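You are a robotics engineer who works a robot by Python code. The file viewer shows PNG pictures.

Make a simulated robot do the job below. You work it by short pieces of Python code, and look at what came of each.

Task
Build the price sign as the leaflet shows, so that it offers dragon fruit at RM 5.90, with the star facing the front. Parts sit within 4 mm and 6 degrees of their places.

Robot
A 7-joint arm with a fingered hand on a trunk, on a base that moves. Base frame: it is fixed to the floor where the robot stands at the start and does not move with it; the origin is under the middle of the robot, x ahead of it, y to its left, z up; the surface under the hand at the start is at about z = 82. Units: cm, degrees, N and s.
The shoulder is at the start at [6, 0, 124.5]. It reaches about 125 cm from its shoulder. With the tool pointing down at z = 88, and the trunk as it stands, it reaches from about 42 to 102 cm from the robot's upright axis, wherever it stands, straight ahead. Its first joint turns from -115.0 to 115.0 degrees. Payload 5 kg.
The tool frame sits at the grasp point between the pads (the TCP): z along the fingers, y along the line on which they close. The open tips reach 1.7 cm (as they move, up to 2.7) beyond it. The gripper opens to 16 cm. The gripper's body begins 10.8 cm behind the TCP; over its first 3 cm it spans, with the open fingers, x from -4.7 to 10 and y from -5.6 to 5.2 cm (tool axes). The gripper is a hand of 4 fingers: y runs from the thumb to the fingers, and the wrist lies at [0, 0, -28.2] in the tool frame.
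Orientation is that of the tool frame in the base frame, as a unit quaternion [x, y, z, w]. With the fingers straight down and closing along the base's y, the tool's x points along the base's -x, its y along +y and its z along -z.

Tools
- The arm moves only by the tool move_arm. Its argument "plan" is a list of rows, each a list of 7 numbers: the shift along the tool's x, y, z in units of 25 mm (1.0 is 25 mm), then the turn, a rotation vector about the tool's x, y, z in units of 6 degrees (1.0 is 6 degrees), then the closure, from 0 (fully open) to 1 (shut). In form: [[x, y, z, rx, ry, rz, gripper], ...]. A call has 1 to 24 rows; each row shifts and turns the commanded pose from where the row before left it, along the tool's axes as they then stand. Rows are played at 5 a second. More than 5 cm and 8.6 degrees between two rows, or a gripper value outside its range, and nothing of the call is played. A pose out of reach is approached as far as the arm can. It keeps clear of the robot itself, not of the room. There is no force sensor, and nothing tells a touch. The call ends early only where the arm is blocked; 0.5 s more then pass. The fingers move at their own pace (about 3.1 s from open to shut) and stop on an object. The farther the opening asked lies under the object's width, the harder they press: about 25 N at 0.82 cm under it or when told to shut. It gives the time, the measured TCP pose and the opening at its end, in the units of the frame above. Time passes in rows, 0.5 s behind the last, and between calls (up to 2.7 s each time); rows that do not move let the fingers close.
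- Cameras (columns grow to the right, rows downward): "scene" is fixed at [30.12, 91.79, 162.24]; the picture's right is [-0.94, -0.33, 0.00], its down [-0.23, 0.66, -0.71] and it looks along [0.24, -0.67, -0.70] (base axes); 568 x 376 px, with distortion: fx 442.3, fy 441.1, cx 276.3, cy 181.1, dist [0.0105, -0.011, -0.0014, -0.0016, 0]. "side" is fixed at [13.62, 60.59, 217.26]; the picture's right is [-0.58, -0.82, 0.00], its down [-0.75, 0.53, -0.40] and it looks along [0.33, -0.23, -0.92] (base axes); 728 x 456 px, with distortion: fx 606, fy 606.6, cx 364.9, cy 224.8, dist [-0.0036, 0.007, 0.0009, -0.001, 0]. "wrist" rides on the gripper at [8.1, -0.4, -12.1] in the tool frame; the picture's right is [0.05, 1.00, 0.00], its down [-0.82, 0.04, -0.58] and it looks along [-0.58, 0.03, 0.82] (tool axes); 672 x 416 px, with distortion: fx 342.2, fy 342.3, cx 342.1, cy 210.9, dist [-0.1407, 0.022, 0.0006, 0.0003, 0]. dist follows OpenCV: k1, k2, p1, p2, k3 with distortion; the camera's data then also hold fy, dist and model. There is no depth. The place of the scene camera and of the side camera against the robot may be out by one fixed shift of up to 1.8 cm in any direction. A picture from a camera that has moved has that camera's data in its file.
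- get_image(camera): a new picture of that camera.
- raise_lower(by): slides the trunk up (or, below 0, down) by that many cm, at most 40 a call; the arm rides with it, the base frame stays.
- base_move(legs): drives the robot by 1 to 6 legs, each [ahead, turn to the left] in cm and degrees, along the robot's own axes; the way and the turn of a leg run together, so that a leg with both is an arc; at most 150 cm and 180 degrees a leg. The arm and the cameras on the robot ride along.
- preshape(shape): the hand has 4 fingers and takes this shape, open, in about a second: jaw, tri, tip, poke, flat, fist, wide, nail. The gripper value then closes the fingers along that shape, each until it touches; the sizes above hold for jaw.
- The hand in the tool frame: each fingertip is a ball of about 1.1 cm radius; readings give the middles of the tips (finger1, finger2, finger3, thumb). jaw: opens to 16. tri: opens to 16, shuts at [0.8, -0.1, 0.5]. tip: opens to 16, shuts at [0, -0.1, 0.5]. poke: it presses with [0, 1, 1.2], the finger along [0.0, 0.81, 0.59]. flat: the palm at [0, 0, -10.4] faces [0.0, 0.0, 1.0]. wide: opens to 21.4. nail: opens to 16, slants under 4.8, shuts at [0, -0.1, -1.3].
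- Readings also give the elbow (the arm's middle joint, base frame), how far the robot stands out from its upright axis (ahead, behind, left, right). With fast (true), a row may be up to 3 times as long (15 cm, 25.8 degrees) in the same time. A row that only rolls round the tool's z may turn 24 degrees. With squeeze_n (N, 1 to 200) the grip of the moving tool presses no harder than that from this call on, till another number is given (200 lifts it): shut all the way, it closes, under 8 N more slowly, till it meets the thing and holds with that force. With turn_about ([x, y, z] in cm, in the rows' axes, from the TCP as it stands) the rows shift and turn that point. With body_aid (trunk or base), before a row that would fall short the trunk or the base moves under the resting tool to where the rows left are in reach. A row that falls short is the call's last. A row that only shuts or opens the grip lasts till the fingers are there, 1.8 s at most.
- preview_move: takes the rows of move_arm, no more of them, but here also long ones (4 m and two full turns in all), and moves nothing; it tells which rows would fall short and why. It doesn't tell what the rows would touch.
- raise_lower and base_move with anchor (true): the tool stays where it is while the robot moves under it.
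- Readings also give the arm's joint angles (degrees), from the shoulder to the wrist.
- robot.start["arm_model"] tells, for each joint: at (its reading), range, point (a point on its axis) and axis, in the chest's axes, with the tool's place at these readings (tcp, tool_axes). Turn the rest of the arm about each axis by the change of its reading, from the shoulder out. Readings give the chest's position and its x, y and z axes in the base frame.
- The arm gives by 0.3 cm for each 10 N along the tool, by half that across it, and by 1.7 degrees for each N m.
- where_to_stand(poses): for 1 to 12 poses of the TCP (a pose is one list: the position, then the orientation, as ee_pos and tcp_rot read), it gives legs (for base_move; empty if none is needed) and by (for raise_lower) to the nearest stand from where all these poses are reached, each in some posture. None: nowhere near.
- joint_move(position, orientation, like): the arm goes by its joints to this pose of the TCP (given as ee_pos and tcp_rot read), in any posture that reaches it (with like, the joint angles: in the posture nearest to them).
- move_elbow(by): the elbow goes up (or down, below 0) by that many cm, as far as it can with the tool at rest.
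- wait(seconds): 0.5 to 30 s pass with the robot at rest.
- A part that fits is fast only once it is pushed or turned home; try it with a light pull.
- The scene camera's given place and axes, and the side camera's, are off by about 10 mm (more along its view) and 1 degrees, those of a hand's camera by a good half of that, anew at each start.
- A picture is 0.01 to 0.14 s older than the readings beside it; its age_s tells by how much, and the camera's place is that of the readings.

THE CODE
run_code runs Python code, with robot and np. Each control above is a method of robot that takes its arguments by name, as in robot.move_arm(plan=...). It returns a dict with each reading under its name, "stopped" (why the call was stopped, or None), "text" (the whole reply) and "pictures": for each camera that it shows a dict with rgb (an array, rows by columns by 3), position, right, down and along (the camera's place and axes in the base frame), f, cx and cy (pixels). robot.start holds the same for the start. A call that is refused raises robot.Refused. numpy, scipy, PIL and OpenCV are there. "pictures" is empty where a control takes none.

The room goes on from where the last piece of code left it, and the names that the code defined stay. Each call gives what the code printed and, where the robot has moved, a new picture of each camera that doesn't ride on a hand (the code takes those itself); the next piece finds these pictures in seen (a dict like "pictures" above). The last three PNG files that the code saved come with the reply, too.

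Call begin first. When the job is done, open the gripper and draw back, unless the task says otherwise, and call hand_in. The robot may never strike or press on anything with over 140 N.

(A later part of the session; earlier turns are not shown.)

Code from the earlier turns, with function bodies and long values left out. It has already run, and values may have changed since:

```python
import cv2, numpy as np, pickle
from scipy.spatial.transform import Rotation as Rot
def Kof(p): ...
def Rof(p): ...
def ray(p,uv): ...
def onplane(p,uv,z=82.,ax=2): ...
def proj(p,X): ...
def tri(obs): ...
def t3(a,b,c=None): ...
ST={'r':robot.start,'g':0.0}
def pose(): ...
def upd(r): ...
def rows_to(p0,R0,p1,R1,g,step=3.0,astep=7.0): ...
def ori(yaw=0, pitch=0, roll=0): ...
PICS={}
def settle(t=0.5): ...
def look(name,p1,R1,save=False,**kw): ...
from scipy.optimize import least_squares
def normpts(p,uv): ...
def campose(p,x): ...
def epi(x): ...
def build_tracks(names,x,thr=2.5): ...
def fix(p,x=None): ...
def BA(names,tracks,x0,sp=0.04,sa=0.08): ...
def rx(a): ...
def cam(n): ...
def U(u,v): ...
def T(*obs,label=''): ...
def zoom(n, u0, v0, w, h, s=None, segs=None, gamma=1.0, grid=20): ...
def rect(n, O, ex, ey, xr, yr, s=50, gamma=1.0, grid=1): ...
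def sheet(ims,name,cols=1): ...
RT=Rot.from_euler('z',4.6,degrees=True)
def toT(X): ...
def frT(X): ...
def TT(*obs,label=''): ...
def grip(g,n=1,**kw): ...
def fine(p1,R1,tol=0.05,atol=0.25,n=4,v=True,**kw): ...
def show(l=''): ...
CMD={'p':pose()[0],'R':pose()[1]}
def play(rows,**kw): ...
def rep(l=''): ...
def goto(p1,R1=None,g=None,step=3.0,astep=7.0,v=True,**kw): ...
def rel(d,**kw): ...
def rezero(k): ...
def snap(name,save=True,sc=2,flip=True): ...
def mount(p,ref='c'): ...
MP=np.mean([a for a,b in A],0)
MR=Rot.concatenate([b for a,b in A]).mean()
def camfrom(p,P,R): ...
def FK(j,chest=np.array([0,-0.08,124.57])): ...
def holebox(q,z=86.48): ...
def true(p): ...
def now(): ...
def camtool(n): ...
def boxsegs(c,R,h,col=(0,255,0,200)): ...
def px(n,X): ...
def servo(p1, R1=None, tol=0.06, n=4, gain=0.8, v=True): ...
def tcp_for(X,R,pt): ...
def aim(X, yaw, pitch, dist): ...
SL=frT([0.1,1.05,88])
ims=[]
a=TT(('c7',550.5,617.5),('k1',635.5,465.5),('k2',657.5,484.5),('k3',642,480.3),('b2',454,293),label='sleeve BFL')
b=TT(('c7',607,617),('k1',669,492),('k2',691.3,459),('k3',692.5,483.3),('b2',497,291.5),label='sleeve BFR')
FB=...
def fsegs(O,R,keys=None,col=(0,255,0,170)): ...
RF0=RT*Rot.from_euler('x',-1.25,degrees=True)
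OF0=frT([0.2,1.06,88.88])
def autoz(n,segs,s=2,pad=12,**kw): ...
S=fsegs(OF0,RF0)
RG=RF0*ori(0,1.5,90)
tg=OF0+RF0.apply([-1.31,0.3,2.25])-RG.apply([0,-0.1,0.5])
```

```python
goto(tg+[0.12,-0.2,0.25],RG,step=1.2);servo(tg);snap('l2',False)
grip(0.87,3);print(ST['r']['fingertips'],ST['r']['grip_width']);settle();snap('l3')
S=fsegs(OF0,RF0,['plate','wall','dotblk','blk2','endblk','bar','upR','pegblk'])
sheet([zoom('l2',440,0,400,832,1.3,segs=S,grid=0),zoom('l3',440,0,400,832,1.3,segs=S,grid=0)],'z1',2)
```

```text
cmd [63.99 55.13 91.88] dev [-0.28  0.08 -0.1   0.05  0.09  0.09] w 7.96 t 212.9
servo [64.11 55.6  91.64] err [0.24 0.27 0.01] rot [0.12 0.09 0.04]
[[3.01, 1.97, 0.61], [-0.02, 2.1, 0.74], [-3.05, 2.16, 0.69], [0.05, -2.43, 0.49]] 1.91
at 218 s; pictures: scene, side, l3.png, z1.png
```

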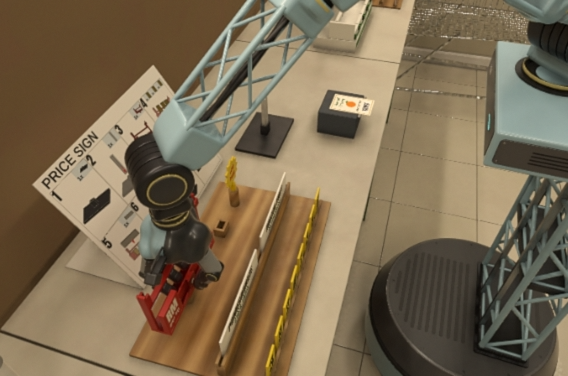

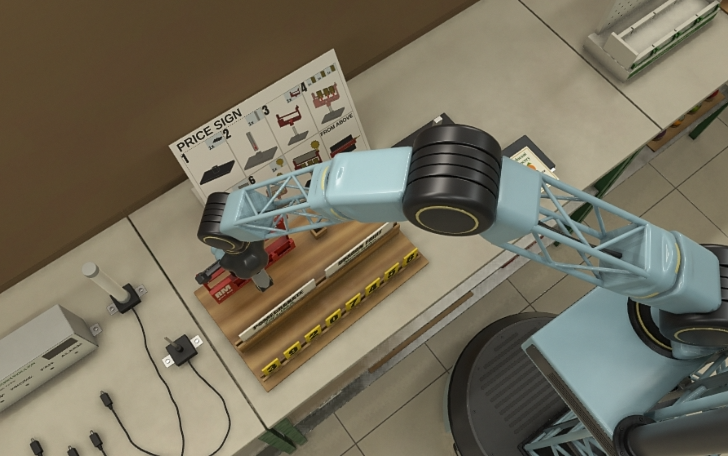

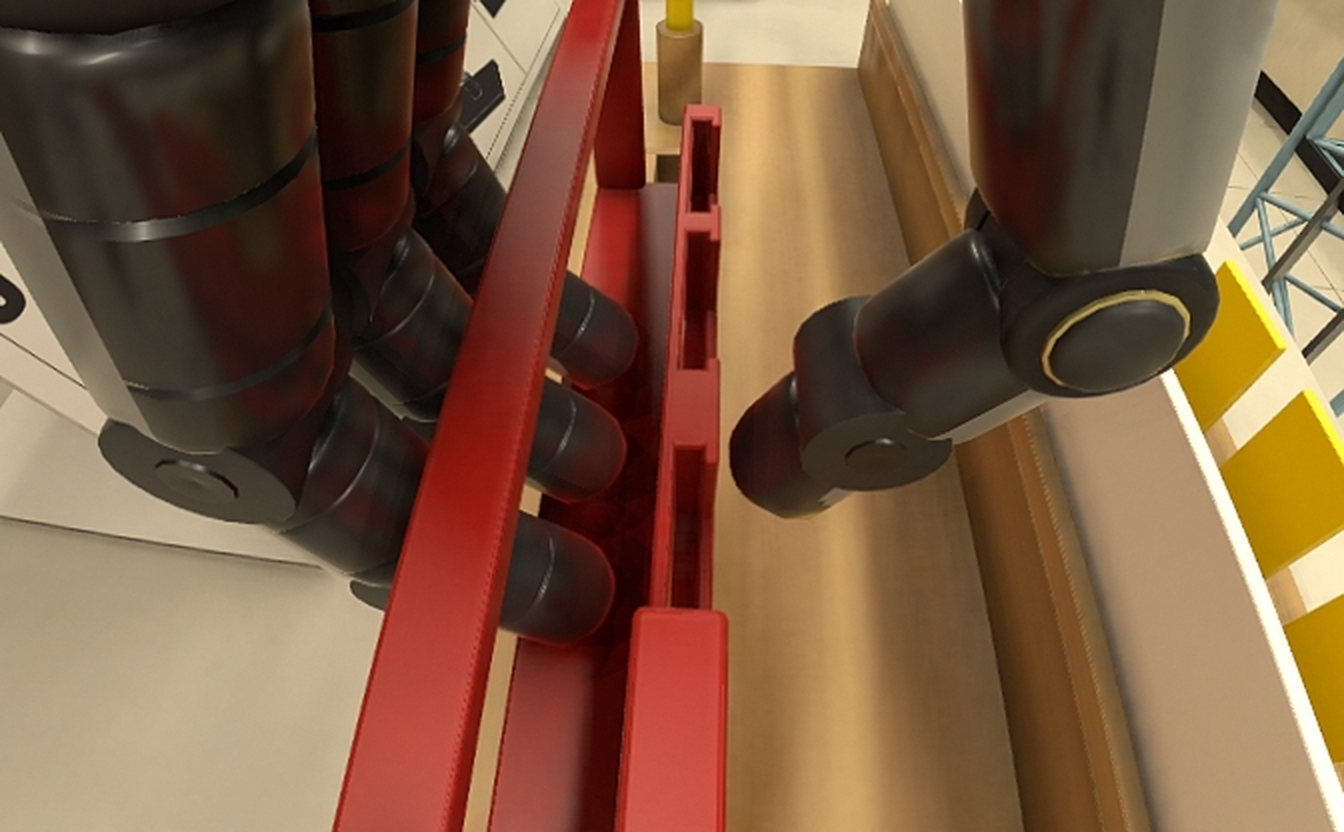

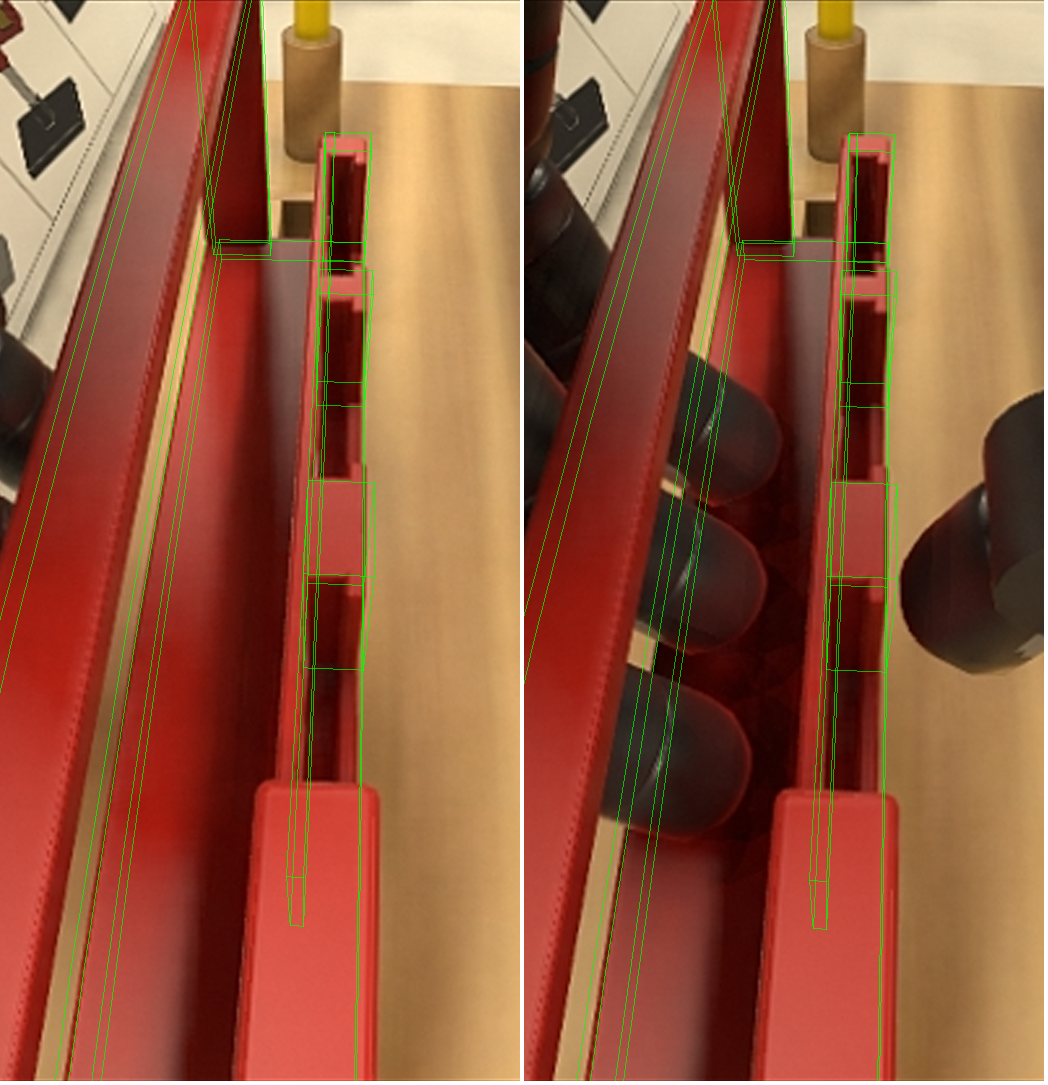

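```python
def gray(n): return cv2.cvtColor(PICS[n]['rgb'],cv2.COLOR_RGB2GRAY).astype('f4')
def shift(n0,n1,u,v,h=24,m=20):
    # shift (2x flipped px) of the patch around u,v
    c=U(u,v);x,y=int(round(c[0])),int(round(c[1]));h//=2;m//=2
    A=PICS[n0]['rgb'][y-h:y+h+1,x-h:x+h+1];B=PICS[n1]['rgb'][y-h-m:y+h+m+1,x-h-m:x+h+m+1]
    A=cv2.resize(A,None,fx=8,fy=8,interpolation=cv2.INTER_CUBIC);B=cv2.resize(B,None,fx=8,fy=8,interpolation=cv2.INTER_CUBIC)
    r=cv2.matchTemplate(B,A,cv2.TM_CCOEFF_NORMED);_,mx,_,loc=cv2.minMaxLoc(r)
    return -2*(np.array(loc)/8-m),mx
print('start',CMD['p'],true(PICS['l3'])[0])
for i,d in enumerate([(-.08,0,0)]*3+[(0,-.08,0)]*3+[(0,0,0)]):
    rel(d,v=False);n='m%d'%i;snap(n,False)
    s,mx=shift('l3',n,695,445);print(CMD['p'],'cam',true(PICS[n])[0],'tcp',pose()[0],'img cm',s/684*13,round(mx,2),ST['r']['joint angles'])
```

```text
start [64.14 55.41 91.63] [64.11 55.59 91.66]
[64.06 55.41 91.63] cam [63.76 55.59 91.64] tcp [63.95 55.5  91.64] img cm [-0.16 -0.07] 0.99 [-45.1, 56.2, -1.1, 77.8, -1.3, 45.7, 40.7]
[63.98 55.41 91.63] cam [63.81 55.52 91.58] tcp [63.74 55.47 91.6 ] img cm [-0.24 -0.02] 0.98 [-45.0, 56.1, -1.1, 78.0, -1.3, 45.5, 40.7]
[63.9  55.41 91.63] cam [63.83 55.53 91.59] tcp [63.76 55.48 91.6 ] img cm [-0.23 -0.01] 0.98 [-45.0, 56.1, -1.1, 78.0, -1.3, 45.5, 40.7]
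[63.9  55.33 91.63] cam [63.76 55.43 91.5 ] tcp [63.8  55.46 91.48] img cm [-0.3  0. ] 0.99 [-45.0, 56.1, -1.1, 78.2, -1.3, 45.4, 40.7]
[63.9  55.25 91.63] cam [63.83 55.33 91.53] tcp [63.78 55.31 91.39] img cm [-0.24  0.08] 0.99 [-44.9, 56.1, -1.1, 78.2, -1.3, 45.3, 40.6]
[63.9  55.17 91.63] cam [63.77 55.23 91.54] tcp [63.87 55.25 91.48] img cm [-0.19  0.18] 0.99 [-44.9, 56.0, -1.1, 78.2, -1.3, 45.4, 40.5]
[63.9  55.17 91.63] cam [63.76 55.24 91.53] tcp [63.86 55.26 91.48] img cm [-0.2   0.18] 0.99 [-44.9, 56.0, -1.1, 78.2, -1.3, 45.4, 40.5]
at 221 s; pictures: scene, side
```

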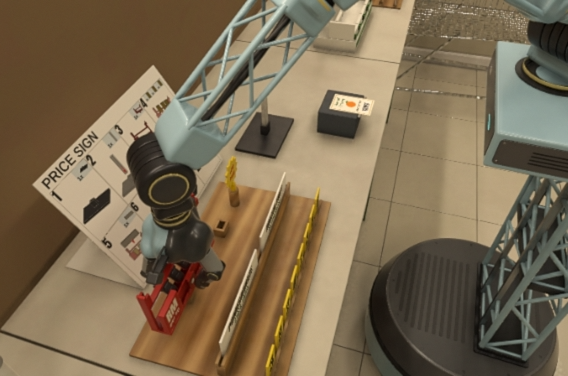

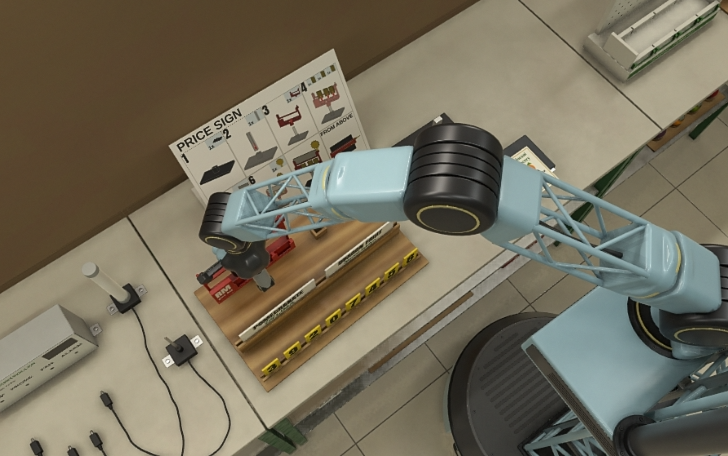

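```python
r=grip(1.0,3,squeeze_n=25);print(r['fingertips'],r['grip_width']);settle();snap('n1');rep()
print(true(PICS['n1'])[0])
for u,v in((700,120),(700,222),(695,372),(695,445),(660,612),(620,188)):print(shift('m6','n1',u-10,v+8))
```

```text
[[3.02, 1.27, 0.58], [-0.03, 1.38, 0.54], [-3.03, 1.18, 0.58], [0.05, -1.58, 0.41]] 0.72
 cmd [63.9  55.17 91.63] dev [-0.01  0.1  -0.2  -0.11  0.09  0.16] w 0.72 t 222.9
[63.79 55.25 91.49]
(array([ 6., -1.]), 0.981130063533783)
(array([ 4. , -1.5]), 0.9661784768104553)
(array([ 0.75, -2.25]), 0.942963182926178)
(array([-3.  , -2.25]), 0.9476004242897034)
(array([-4.5, -4. ]), 0.9763229489326477)
(array([ 7. , -0.5]), 0.9900847673416138)
at 223 s; pictures: scene, side, n1.png
```

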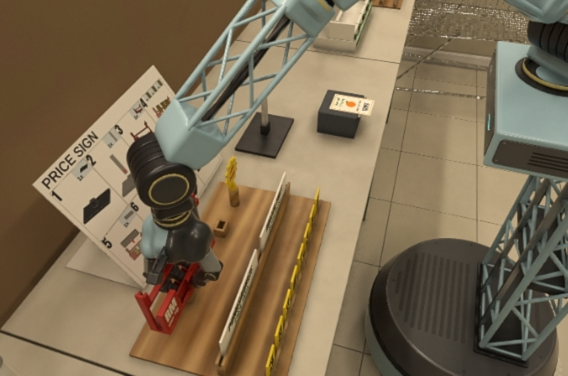

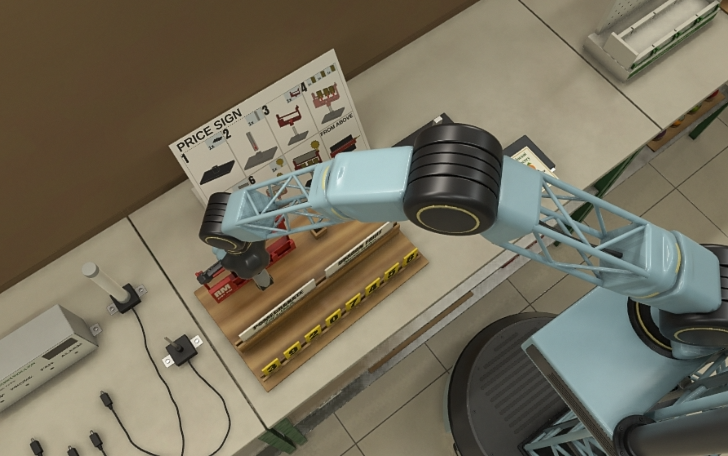

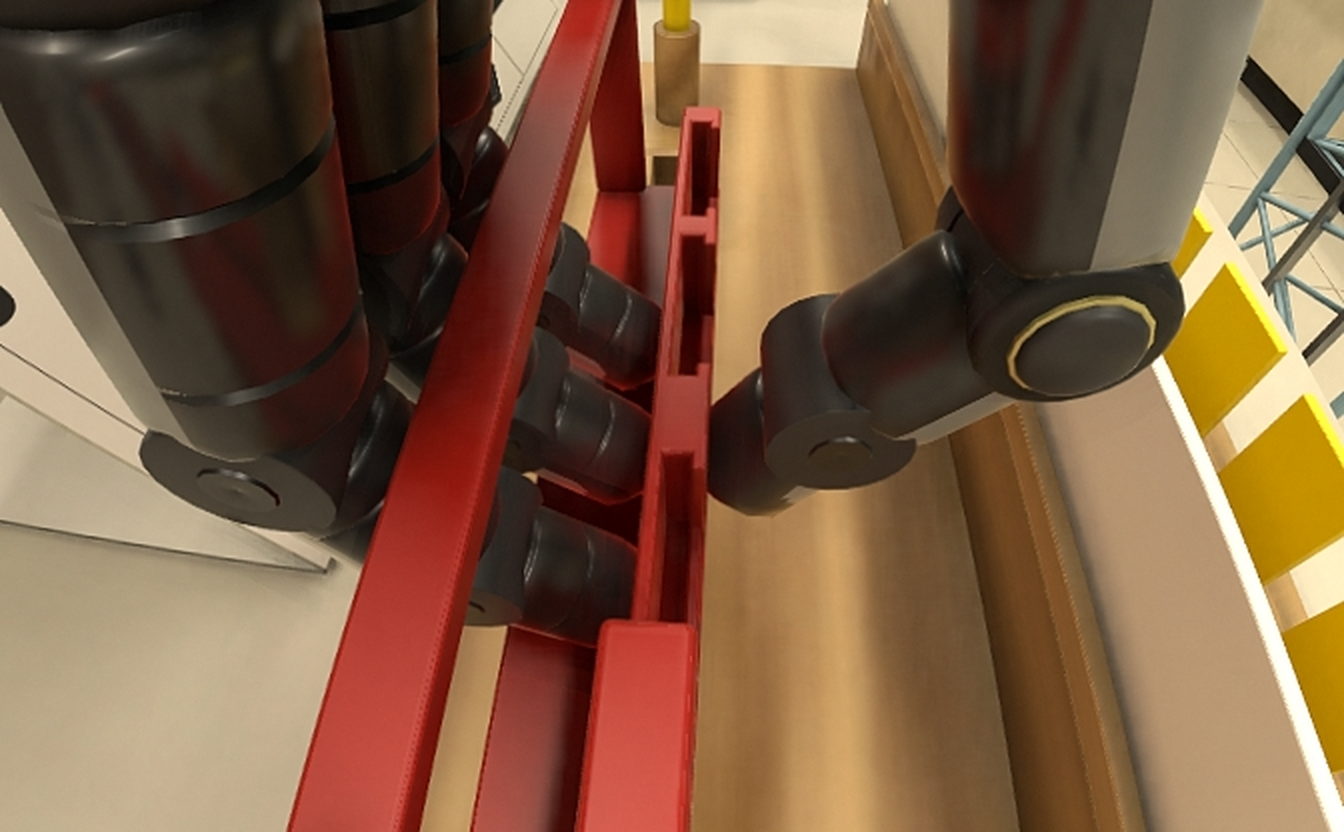

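```python
for i,dz in enumerate((1.0,1.2,1.5,3)):
    rel([0,0,dz],step=0.4 if dz<2 else 1);n='n%d'%(i+2);snap(n,i==3)
    print([shift('n1',n,u,v)[0] for u,v in((700,122),(697,225),(685,378),(680,452),(650,625))])
```

```text
cmd [63.9  55.17 92.63] dev [-0.03 -0.05  0.01  0.13  0.02  0.17] w 0.7 t 224.0
[array([-1.5,  2. ]), array([-1.  ,  0.75]), array([-0.25, -0.  ]), array([-0.  , -0.25]), array([ 1.25, -2.75])]
 cmd [63.9  55.17 93.83] dev [-0.03  0.07 -0.14  0.13  0.02  0.17] w 0.7 t 225.0
[array([-2.,  2.]), array([-1.5 ,  0.75]), array([-0.25, -0.  ]), array([ 0.5 , -0.25]), array([ 1.75, -2.5 ])]
 cmd [63.9  55.17 95.33] dev [-0.02  0.08 -0.15  0.13  0.18  0.  ] w 0.71 t 226.2
[array([-2.25,  0.25]), array([-1.5, -0.5]), array([-2.25, -0.25]), array([-3., -0.]), array([-2.25,  0.25])]
 cmd [63.9  55.17 98.33] dev [0.05 0.14 0.04 0.13 0.18 0.  ] w 0.71 t 227.3
[array([-2.25, -0.25]), array([-1.5, -0.5]), array([-2.5 , -0.25]), array([-3., -0.]), array([-2.25,  0.25])]
at 227 s; pictures: scene, side, n5.png
```

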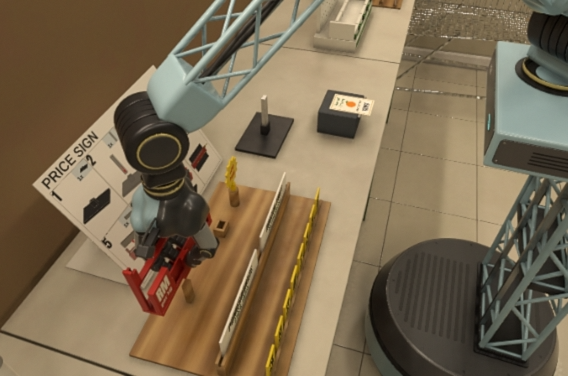

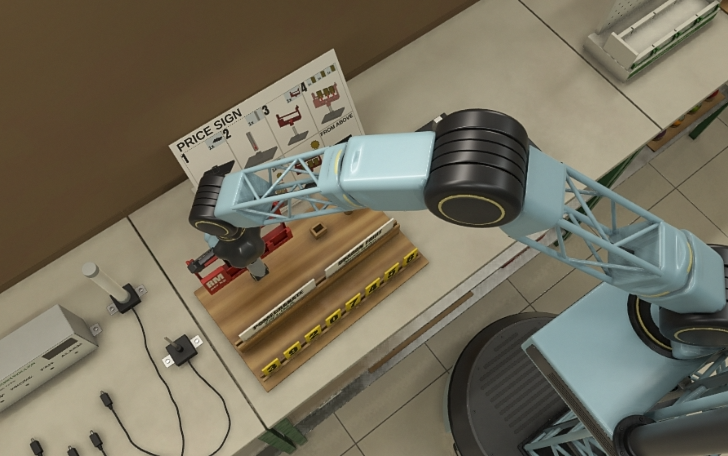

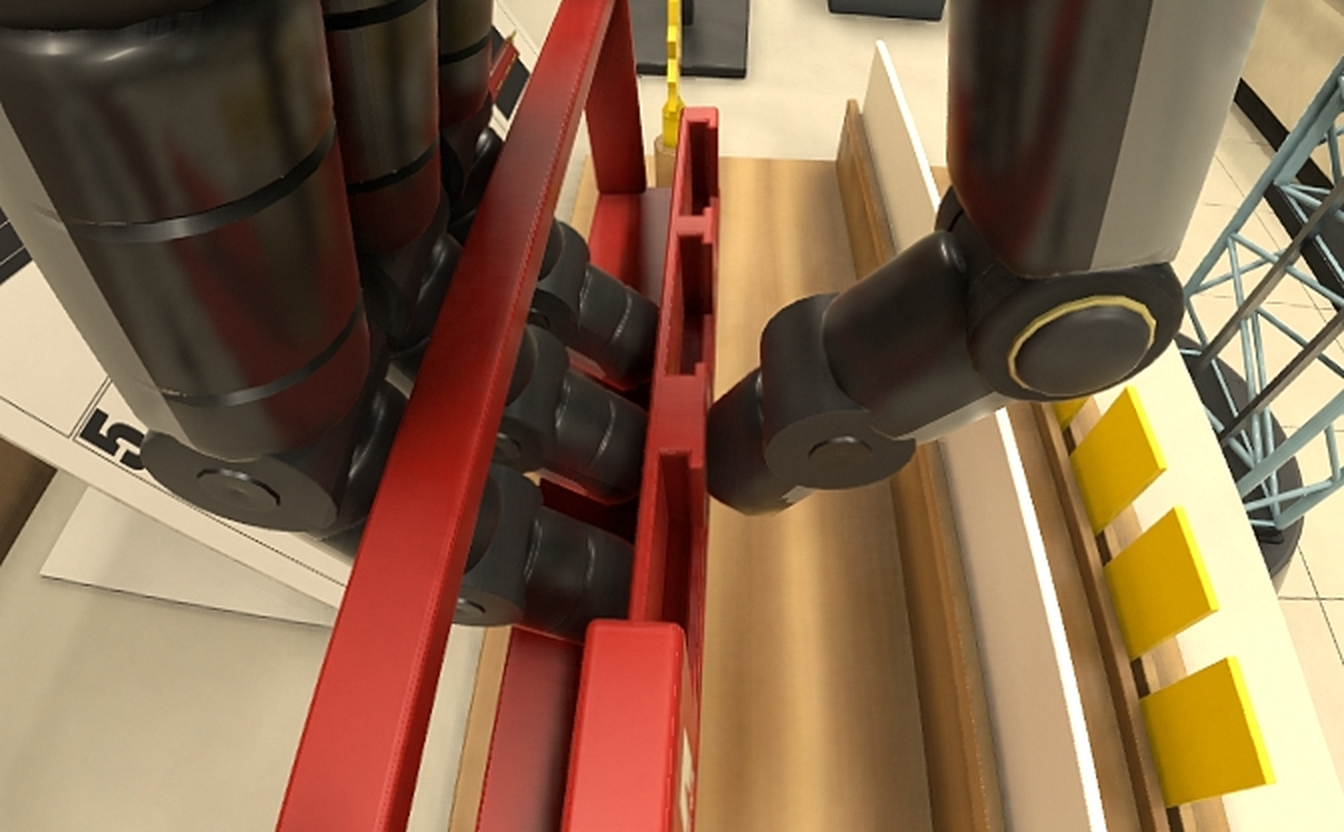

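```python
goto([CMD['p'][0],CMD['p'][1],109],step=1.5)
RI=ori(1.8,0,90)
goto([68.7,0.4,109],RI,step=2)
goto([68.7,0.4,104],RI,step=1);settle();snap('o1')
print([shift('n5','o1',u,v)[0] for u,v in((700,122),(697,225),(685,378),(680,452),(650,625))])
from scipy.ndimage import map_coordinates,gaussian_filter1d
def edgepts(p,a,b,n,rng_=5,ch=None):
    # sample along the 3-D edge a-b, search the strongest colour step along the normal; returns (t, uv, normal, strength)
    ts=np.linspace(0,1,n);X=a+(b-a)*ts[:,None];uv=proj(p,X);tg_=proj(p,X+(b-a)/np.linalg.norm(b-a)*0.01)-uv
    tg_/=np.linalg.norm(tg_,axis=1)[:,None];nr=np.c_[-tg_[:,1],tg_[:,0]];img=p['rgb'].astype(float);out=[]
    s=np.arange(-rng_-1,rng_+1.01,0.125)
    for t,c,tt,nn in zip(ts,uv,tg_,nr):
        if not(4<c[0]<667 and 4<c[1]<411):continue
        pr=0
        for o in(-1,0,1):
            q=c+o*tt+s[:,None]*nn;pr=pr+np.array([map_coordinates(img[...,k],[q[:,1],q[:,0]],order=1,mode='nearest') for k in range(3)])/3
        g=gaussian_filter1d(pr,4,axis=1,order=1)*8
        g=np.linalg.norm(g,axis=0) if ch is None else np.array(ch)@g
        g[:8]=0;g[-8:]=0;i=np.argmax(g)
        if 8<i<len(s)-9: out.append((t,c+s[i]*nn,nn,g[i],s[i]))
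    return out
def fitpose(p,E,O,R,rngs=(6,3,2),prior=(3,3,3,30,30,30),v=True,mins=6):
    # E: list of (a,b,n[,ch]) in model coordinates
    O0,R0_=O.copy(),R
    for rg in rngs:
        obs=[]
        for k,e in enumerate(E):
            a,b=np.array(e[0],float),np.array(e[1],float)
            for t,uv,nn,g,s_ in edgepts(p,O+R.apply(a),O+R.apply(b),e[2],rg,e[3] if len(e)>3 else None):
                if g>mins:obs.append((a+(b-a)*t,uv,nn,k))
        Xm=np.array([o[0] for o in obs]);UV=np.array([o[1] for o in obs]);NN=np.array([o[2] for o in obs]);K_=np.array([o[3] for o in obs])
        def res(z):
            Rr=R0_*Rot.from_rotvec(np.radians(z[3:]));return ((proj(p,O0+R0_.apply(z[:3])+Rr.apply(Xm))-UV)*NN).sum(1)
        z0=np.r_[R0_.inv().apply(O-O0),np.degrees((R0_.inv()*R).as_rotvec())]
        z=least_squares(lambda z:np.r_[res(z),0.5*z/np.array(prior)],z0,loss='soft_l1',f_scale=0.5).x
        O=O0+R0_.apply(z[:3]);R=R0_*Rot.from_rotvec(np.radians(z[3:]))
    r=res(z)
    if v:print('fit',z,'res',{int(k):round(float(np.median(r[K_==k])),1) for k in np.unique(K_)},'mad',round(np.median(abs(r)),2))
    return O,R
def esegs(E,O,R): return [(O+R.apply(e[0]),O+R.apply(e[1])) for e in E]
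sheet([zoom('l2',560,90,180,400,2.7,gamma=.7),zoom('o1',560,90,180,400,2.7,gamma=.7)],'z1',2)
sheet([zoom('l2',260,480,480,352,1.5,gamma=.7),zoom('o1',260,480,480,352,1.5,gamma=.7)],'z2',2)
```

```text
cmd [ 63.9   55.17 109.  ] dev [-0.15 -0.08 -0.09  0.21  0.1   0.01] w 0.71 t 229.3
 cmd [ 68.7   0.4 109. ] dev [-0.01  0.05 -0.07  0.08 -0.08 -0.02] w 0.72 t 235.8
 cmd [ 68.7   0.4 104. ] dev [-0.11  0.02 -0.09  0.16  0.   -0.02] w 0.72 t 237.1
[array([-1.5,  1. ]), array([-1.75,  0.5 ]), array([-0.5, -0. ]), array([ 0.25, -1.  ]), array([ 1.25, -2.5 ])]
at 238 s; pictures: scene, side, o1.png, z1.png, z2.png
```

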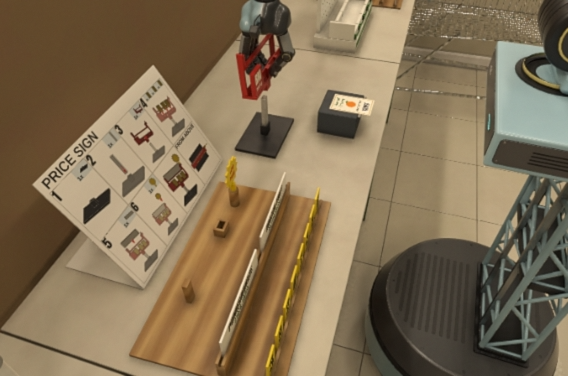

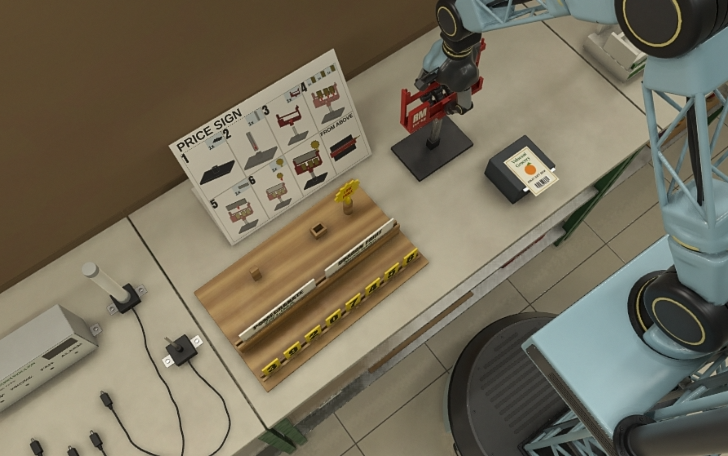

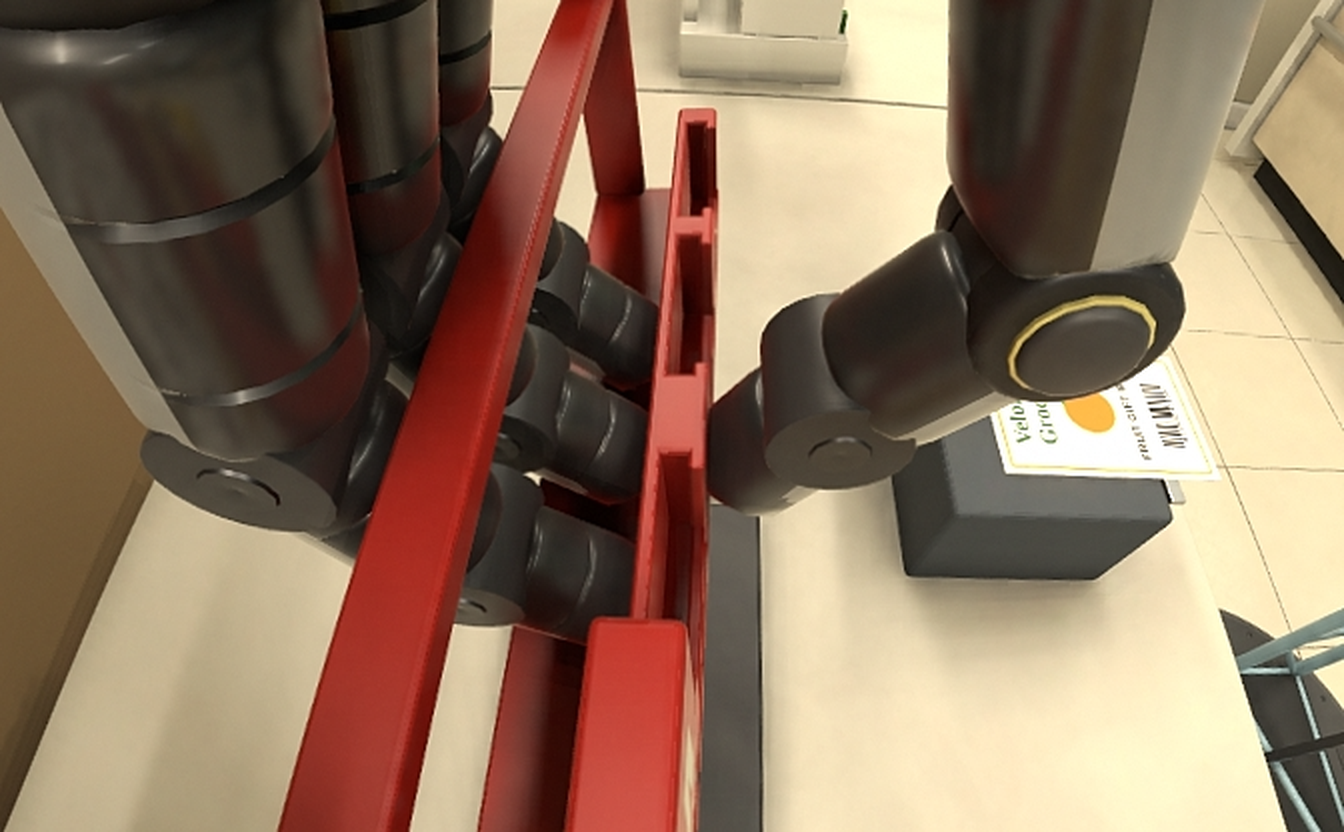

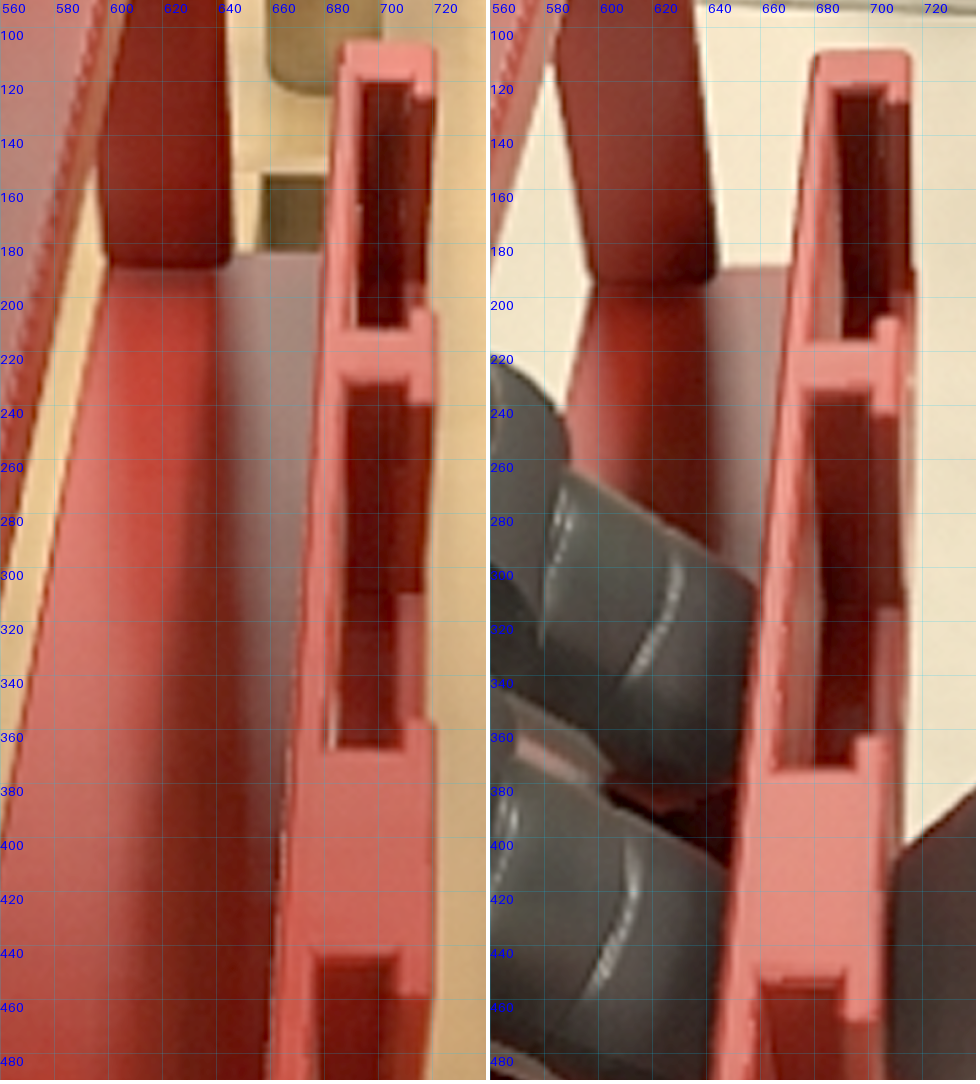

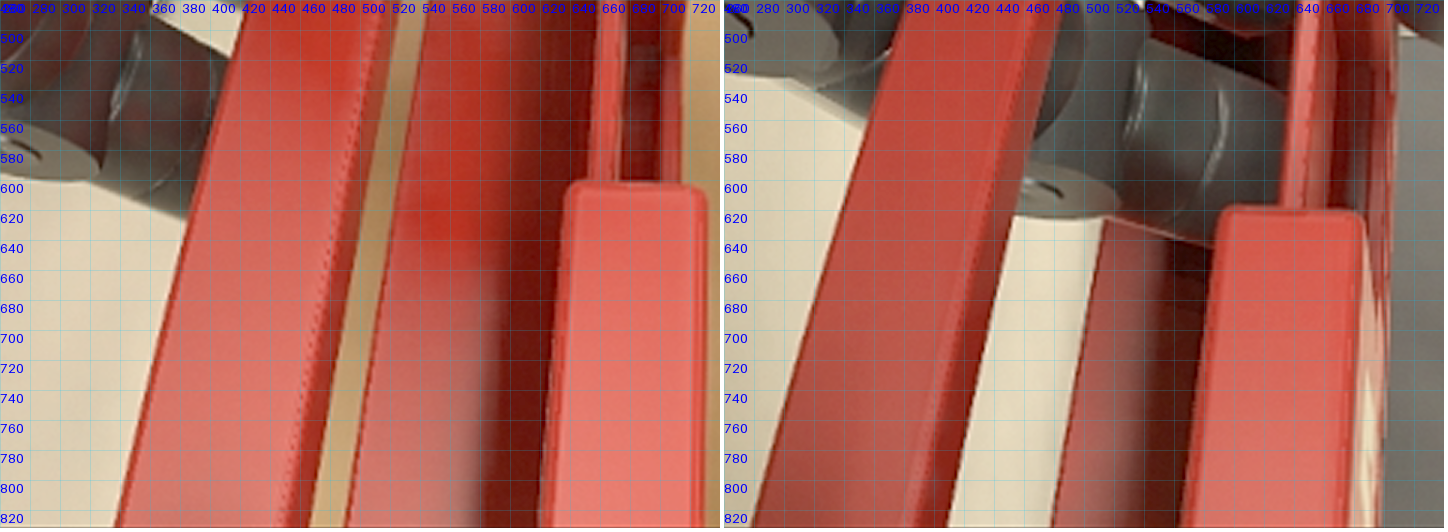

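```python
q2=cam('l2')
# reference pose in l2: known orientation, shift from the picture
pp=[((-1.0,-9.75,3.6),(693.5,120),(687.5,123)),((-1.0,-5.6,3.6),(692,211),(677.5,216.5)),((-1.6,-5.6,3.6),(712,211.5),(702,216)),((-1.6,-4.9,3.6),(711.5,231.5),(701.5,235.5)),
((-1.0,-0.5,3.6),(684,367),(664,375)),((-1.6,-0.5,3.6),(709,367),(695.5,375)),((-1.0,1.2,3.6),(676,444),(659,452)),((-1.6,1.2,3.6),(707.5,444),(691.5,453)),
((-0.8,-10.5,3.6),(687,105),(680.5,108.5)),((-1.82,-10.5,3.6),(720.5,106),(715,109)),((0.5,-9.7,.6),(646.5,188),(644.5,193.5)),((1.85,-9.7,.6),(600,188),(598.5,194)),
((-0.8,5.45,6.65),(638,601),(592,618)),((-1.82,5.45,6.65),(731,603),(686,621))]
Xm=np.array([a for a,b,c in pp])
z=least_squares(lambda z:(px(q2,OF0+z+RF0.apply(Xm))-np.array([b for a,b,c in pp])).ravel(),np.zeros(3),loss='soft_l1',f_scale=2).x;print('l2 shift',z)
O2=OF0+z
def inmodel(q,O,R):
    m=dict(q);Ri=R.inv();m['position']=Ri.apply(q['position']-O)
    for k in('right','down','along'):m[k]=Ri.apply(q[k])
    return m
m2=inmodel(q2,O2,RF0)
Xr=np.array([onplane(m2,U(*b),a[2]) for a,b,c in pp]);print(Xr)
qt=camtool('o1')
Og=RG.inv().apply(OF0-tg);Rg=RG.inv()*RF0
def pnp(q,X,uv,O,R):
    f=lambda z:(px(q,O+z[:3]+(R*Rot.from_rotvec(np.radians(z[3:]))).apply(X))-np.array(uv)).ravel()
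    z=least_squares(f,np.zeros(6),loss='soft_l1',f_scale=1.5).x;print('pnp',z,'max res',np.abs(f(z)).max().round(1));return O+z[:3],R*Rot.from_rotvec(np.radians(z[3:]))
Oh,Rh=pnp(qt,Xr,[c for a,b,c in pp],Og,Rg)
E0=[((1.8,-6,7.45),(1.8,6.3,7.45),14),((0.62,-6,7.05),(0.62,6.3,7.05),14),((-0.8,5.7,6.65),(-0.8,7.2,6.65),5),((-0.95,5.45,6.65),(-1.65,5.45,6.65),4),
((1.82,5.4,.6),(1.82,8.2,.6),6),((1.82,-9.3,.6),(1.82,-7.6,.6),3),((0.5,-9.7,1.2),(0.5,-9.7,5.5),6),((0.3,-10.5,.6),(-0.5,-10.5,.6),3),((-0.95,-10.5,3.6),(-1.65,-10.5,3.6),3),((-0.8,-10,3.6),(-0.8,-7.3,3.6),5),
((-1.15,-9.75,3.6),(-1.5,-9.75,3.6),2),((-1.15,-5.6,3.6),(-1.5,-5.6,3.6),2),((-1.15,-4.9,3.6),(-1.5,-4.9,3.6),2),((-1.15,-.5,3.6),(-1.5,-.5,3.6),3),((-1.15,1.2,3.6),(-1.5,1.2,3.6),3)]
def learn(q,O,R,E,rg=5):
    # shift each model edge so that it lies on the picture's edge
    out=[]
    for e in E:
        a,b=np.array(e[0],float),np.array(e[1],float);pts=edgepts(q,O+R.apply(a),O+R.apply(b),e[2]*2,rg)
        ax=np.argmax(abs(b-a));w=np.zeros(3);w[1 if ax==0 else 0]=1
        d=[]
        for t,uv,nn,g,s_ in pts:
            X=a+(b-a)*t;j=((proj(q,O+R.apply(X+w*.01))-proj(q,O+R.apply(X)))[0]@nn)/.01;d.append(s_/j)
        d=np.median(d);out.append((a+d*w,b+d*w,e[2]));print(round(d,2),end=' ')
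    print();return out
EF=learn(q2,O2,RF0,E0,3.5)
fitpose(q2,EF,O2,RF0,(2,2))
Oh,Rh=fitpose(qt,EF,Oh,Rh,(3,2,2))
print('in hand vs plan',Oh-Og,np.degrees((Rg.inv()*Rh).as_rotvec()))
sheet([zoom(q2,260,0,500,832,1.4,segs=esegs(EF,O2,RF0),grid=0,gamma=.7),zoom(qt,260,0,500,832,1.4,segs=esegs(EF,Oh,Rh),grid=0,gamma=.7)],'z1',2)
```

```text
l2 shift [ 0.16 -0.18 -0.22]
[[ -1.05  -9.71   3.6 ]
 [ -1.11  -5.55   3.6 ]
 [ -1.61  -5.55   3.6 ]
 [ -1.6   -4.79   3.6 ]
 [ -1.08  -0.56   3.6 ]
 [ -1.59  -0.58   3.6 ]
 [ -0.99   1.3    3.6 ]
 [ -1.59   1.28   3.6 ]
 [ -0.84 -10.53   3.6 ]
 [ -1.83 -10.51   3.6 ]
 [  0.46 -10.45   0.6 ]
 [  2.   -10.42   0.6 ]
 [ -0.71   5.46   6.65]
 [ -1.82   5.43   6.65]]
pnp [-0.22 -0.    0.26 -0.1   2.7  -0.72] max res 4.7
0.1 -0.08 0.01 -0.01 0.11 numpy/_core/fromnumeric.py:3860: RuntimeWarning: Mean of empty slice.
  return _methods._mean(a, axis=axis, dtype=dtype,
numpy/_core/_methods.py:144: RuntimeWarning: invalid value encountered in scalar divide
  ret = ret.dtype.type(ret / rcount)
nan -0.13 -0.21 -0.02 -0.03 0.02 0.09 0.13 -0.05 0.08 
fit [ 0.09  0.06  0.09  0.25 -1.   -0.16] res {0: -0.1, 1: 0.1, 2: -0.1, 3: 0.1, 6: 0.1, 7: 0.0, 8: 0.0, 9: 0.2, 10: 0.0, 11: -0.1, 12: -0.1, 13: -0.0, 14: 0.0} mad 0.12
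fit [ 0.11  0.08  0.14  0.38 -1.17 -0.17] res {0: -0.1, 1: 0.5, 2: -0.1, 3: 0.2, 4: -0.0, 6: -0.8, 7: -0.1, 8: -0.1, 9: -0.7, 10: 0.4, 11: -0.3, 12: 0.6, 13: -0.4, 14: 0.4} mad 0.18
in hand vs plan [-0.14  0.12  0.12] [ 0.26  1.53 -0.9 ]
at 238 s; pictures: z1.png
```

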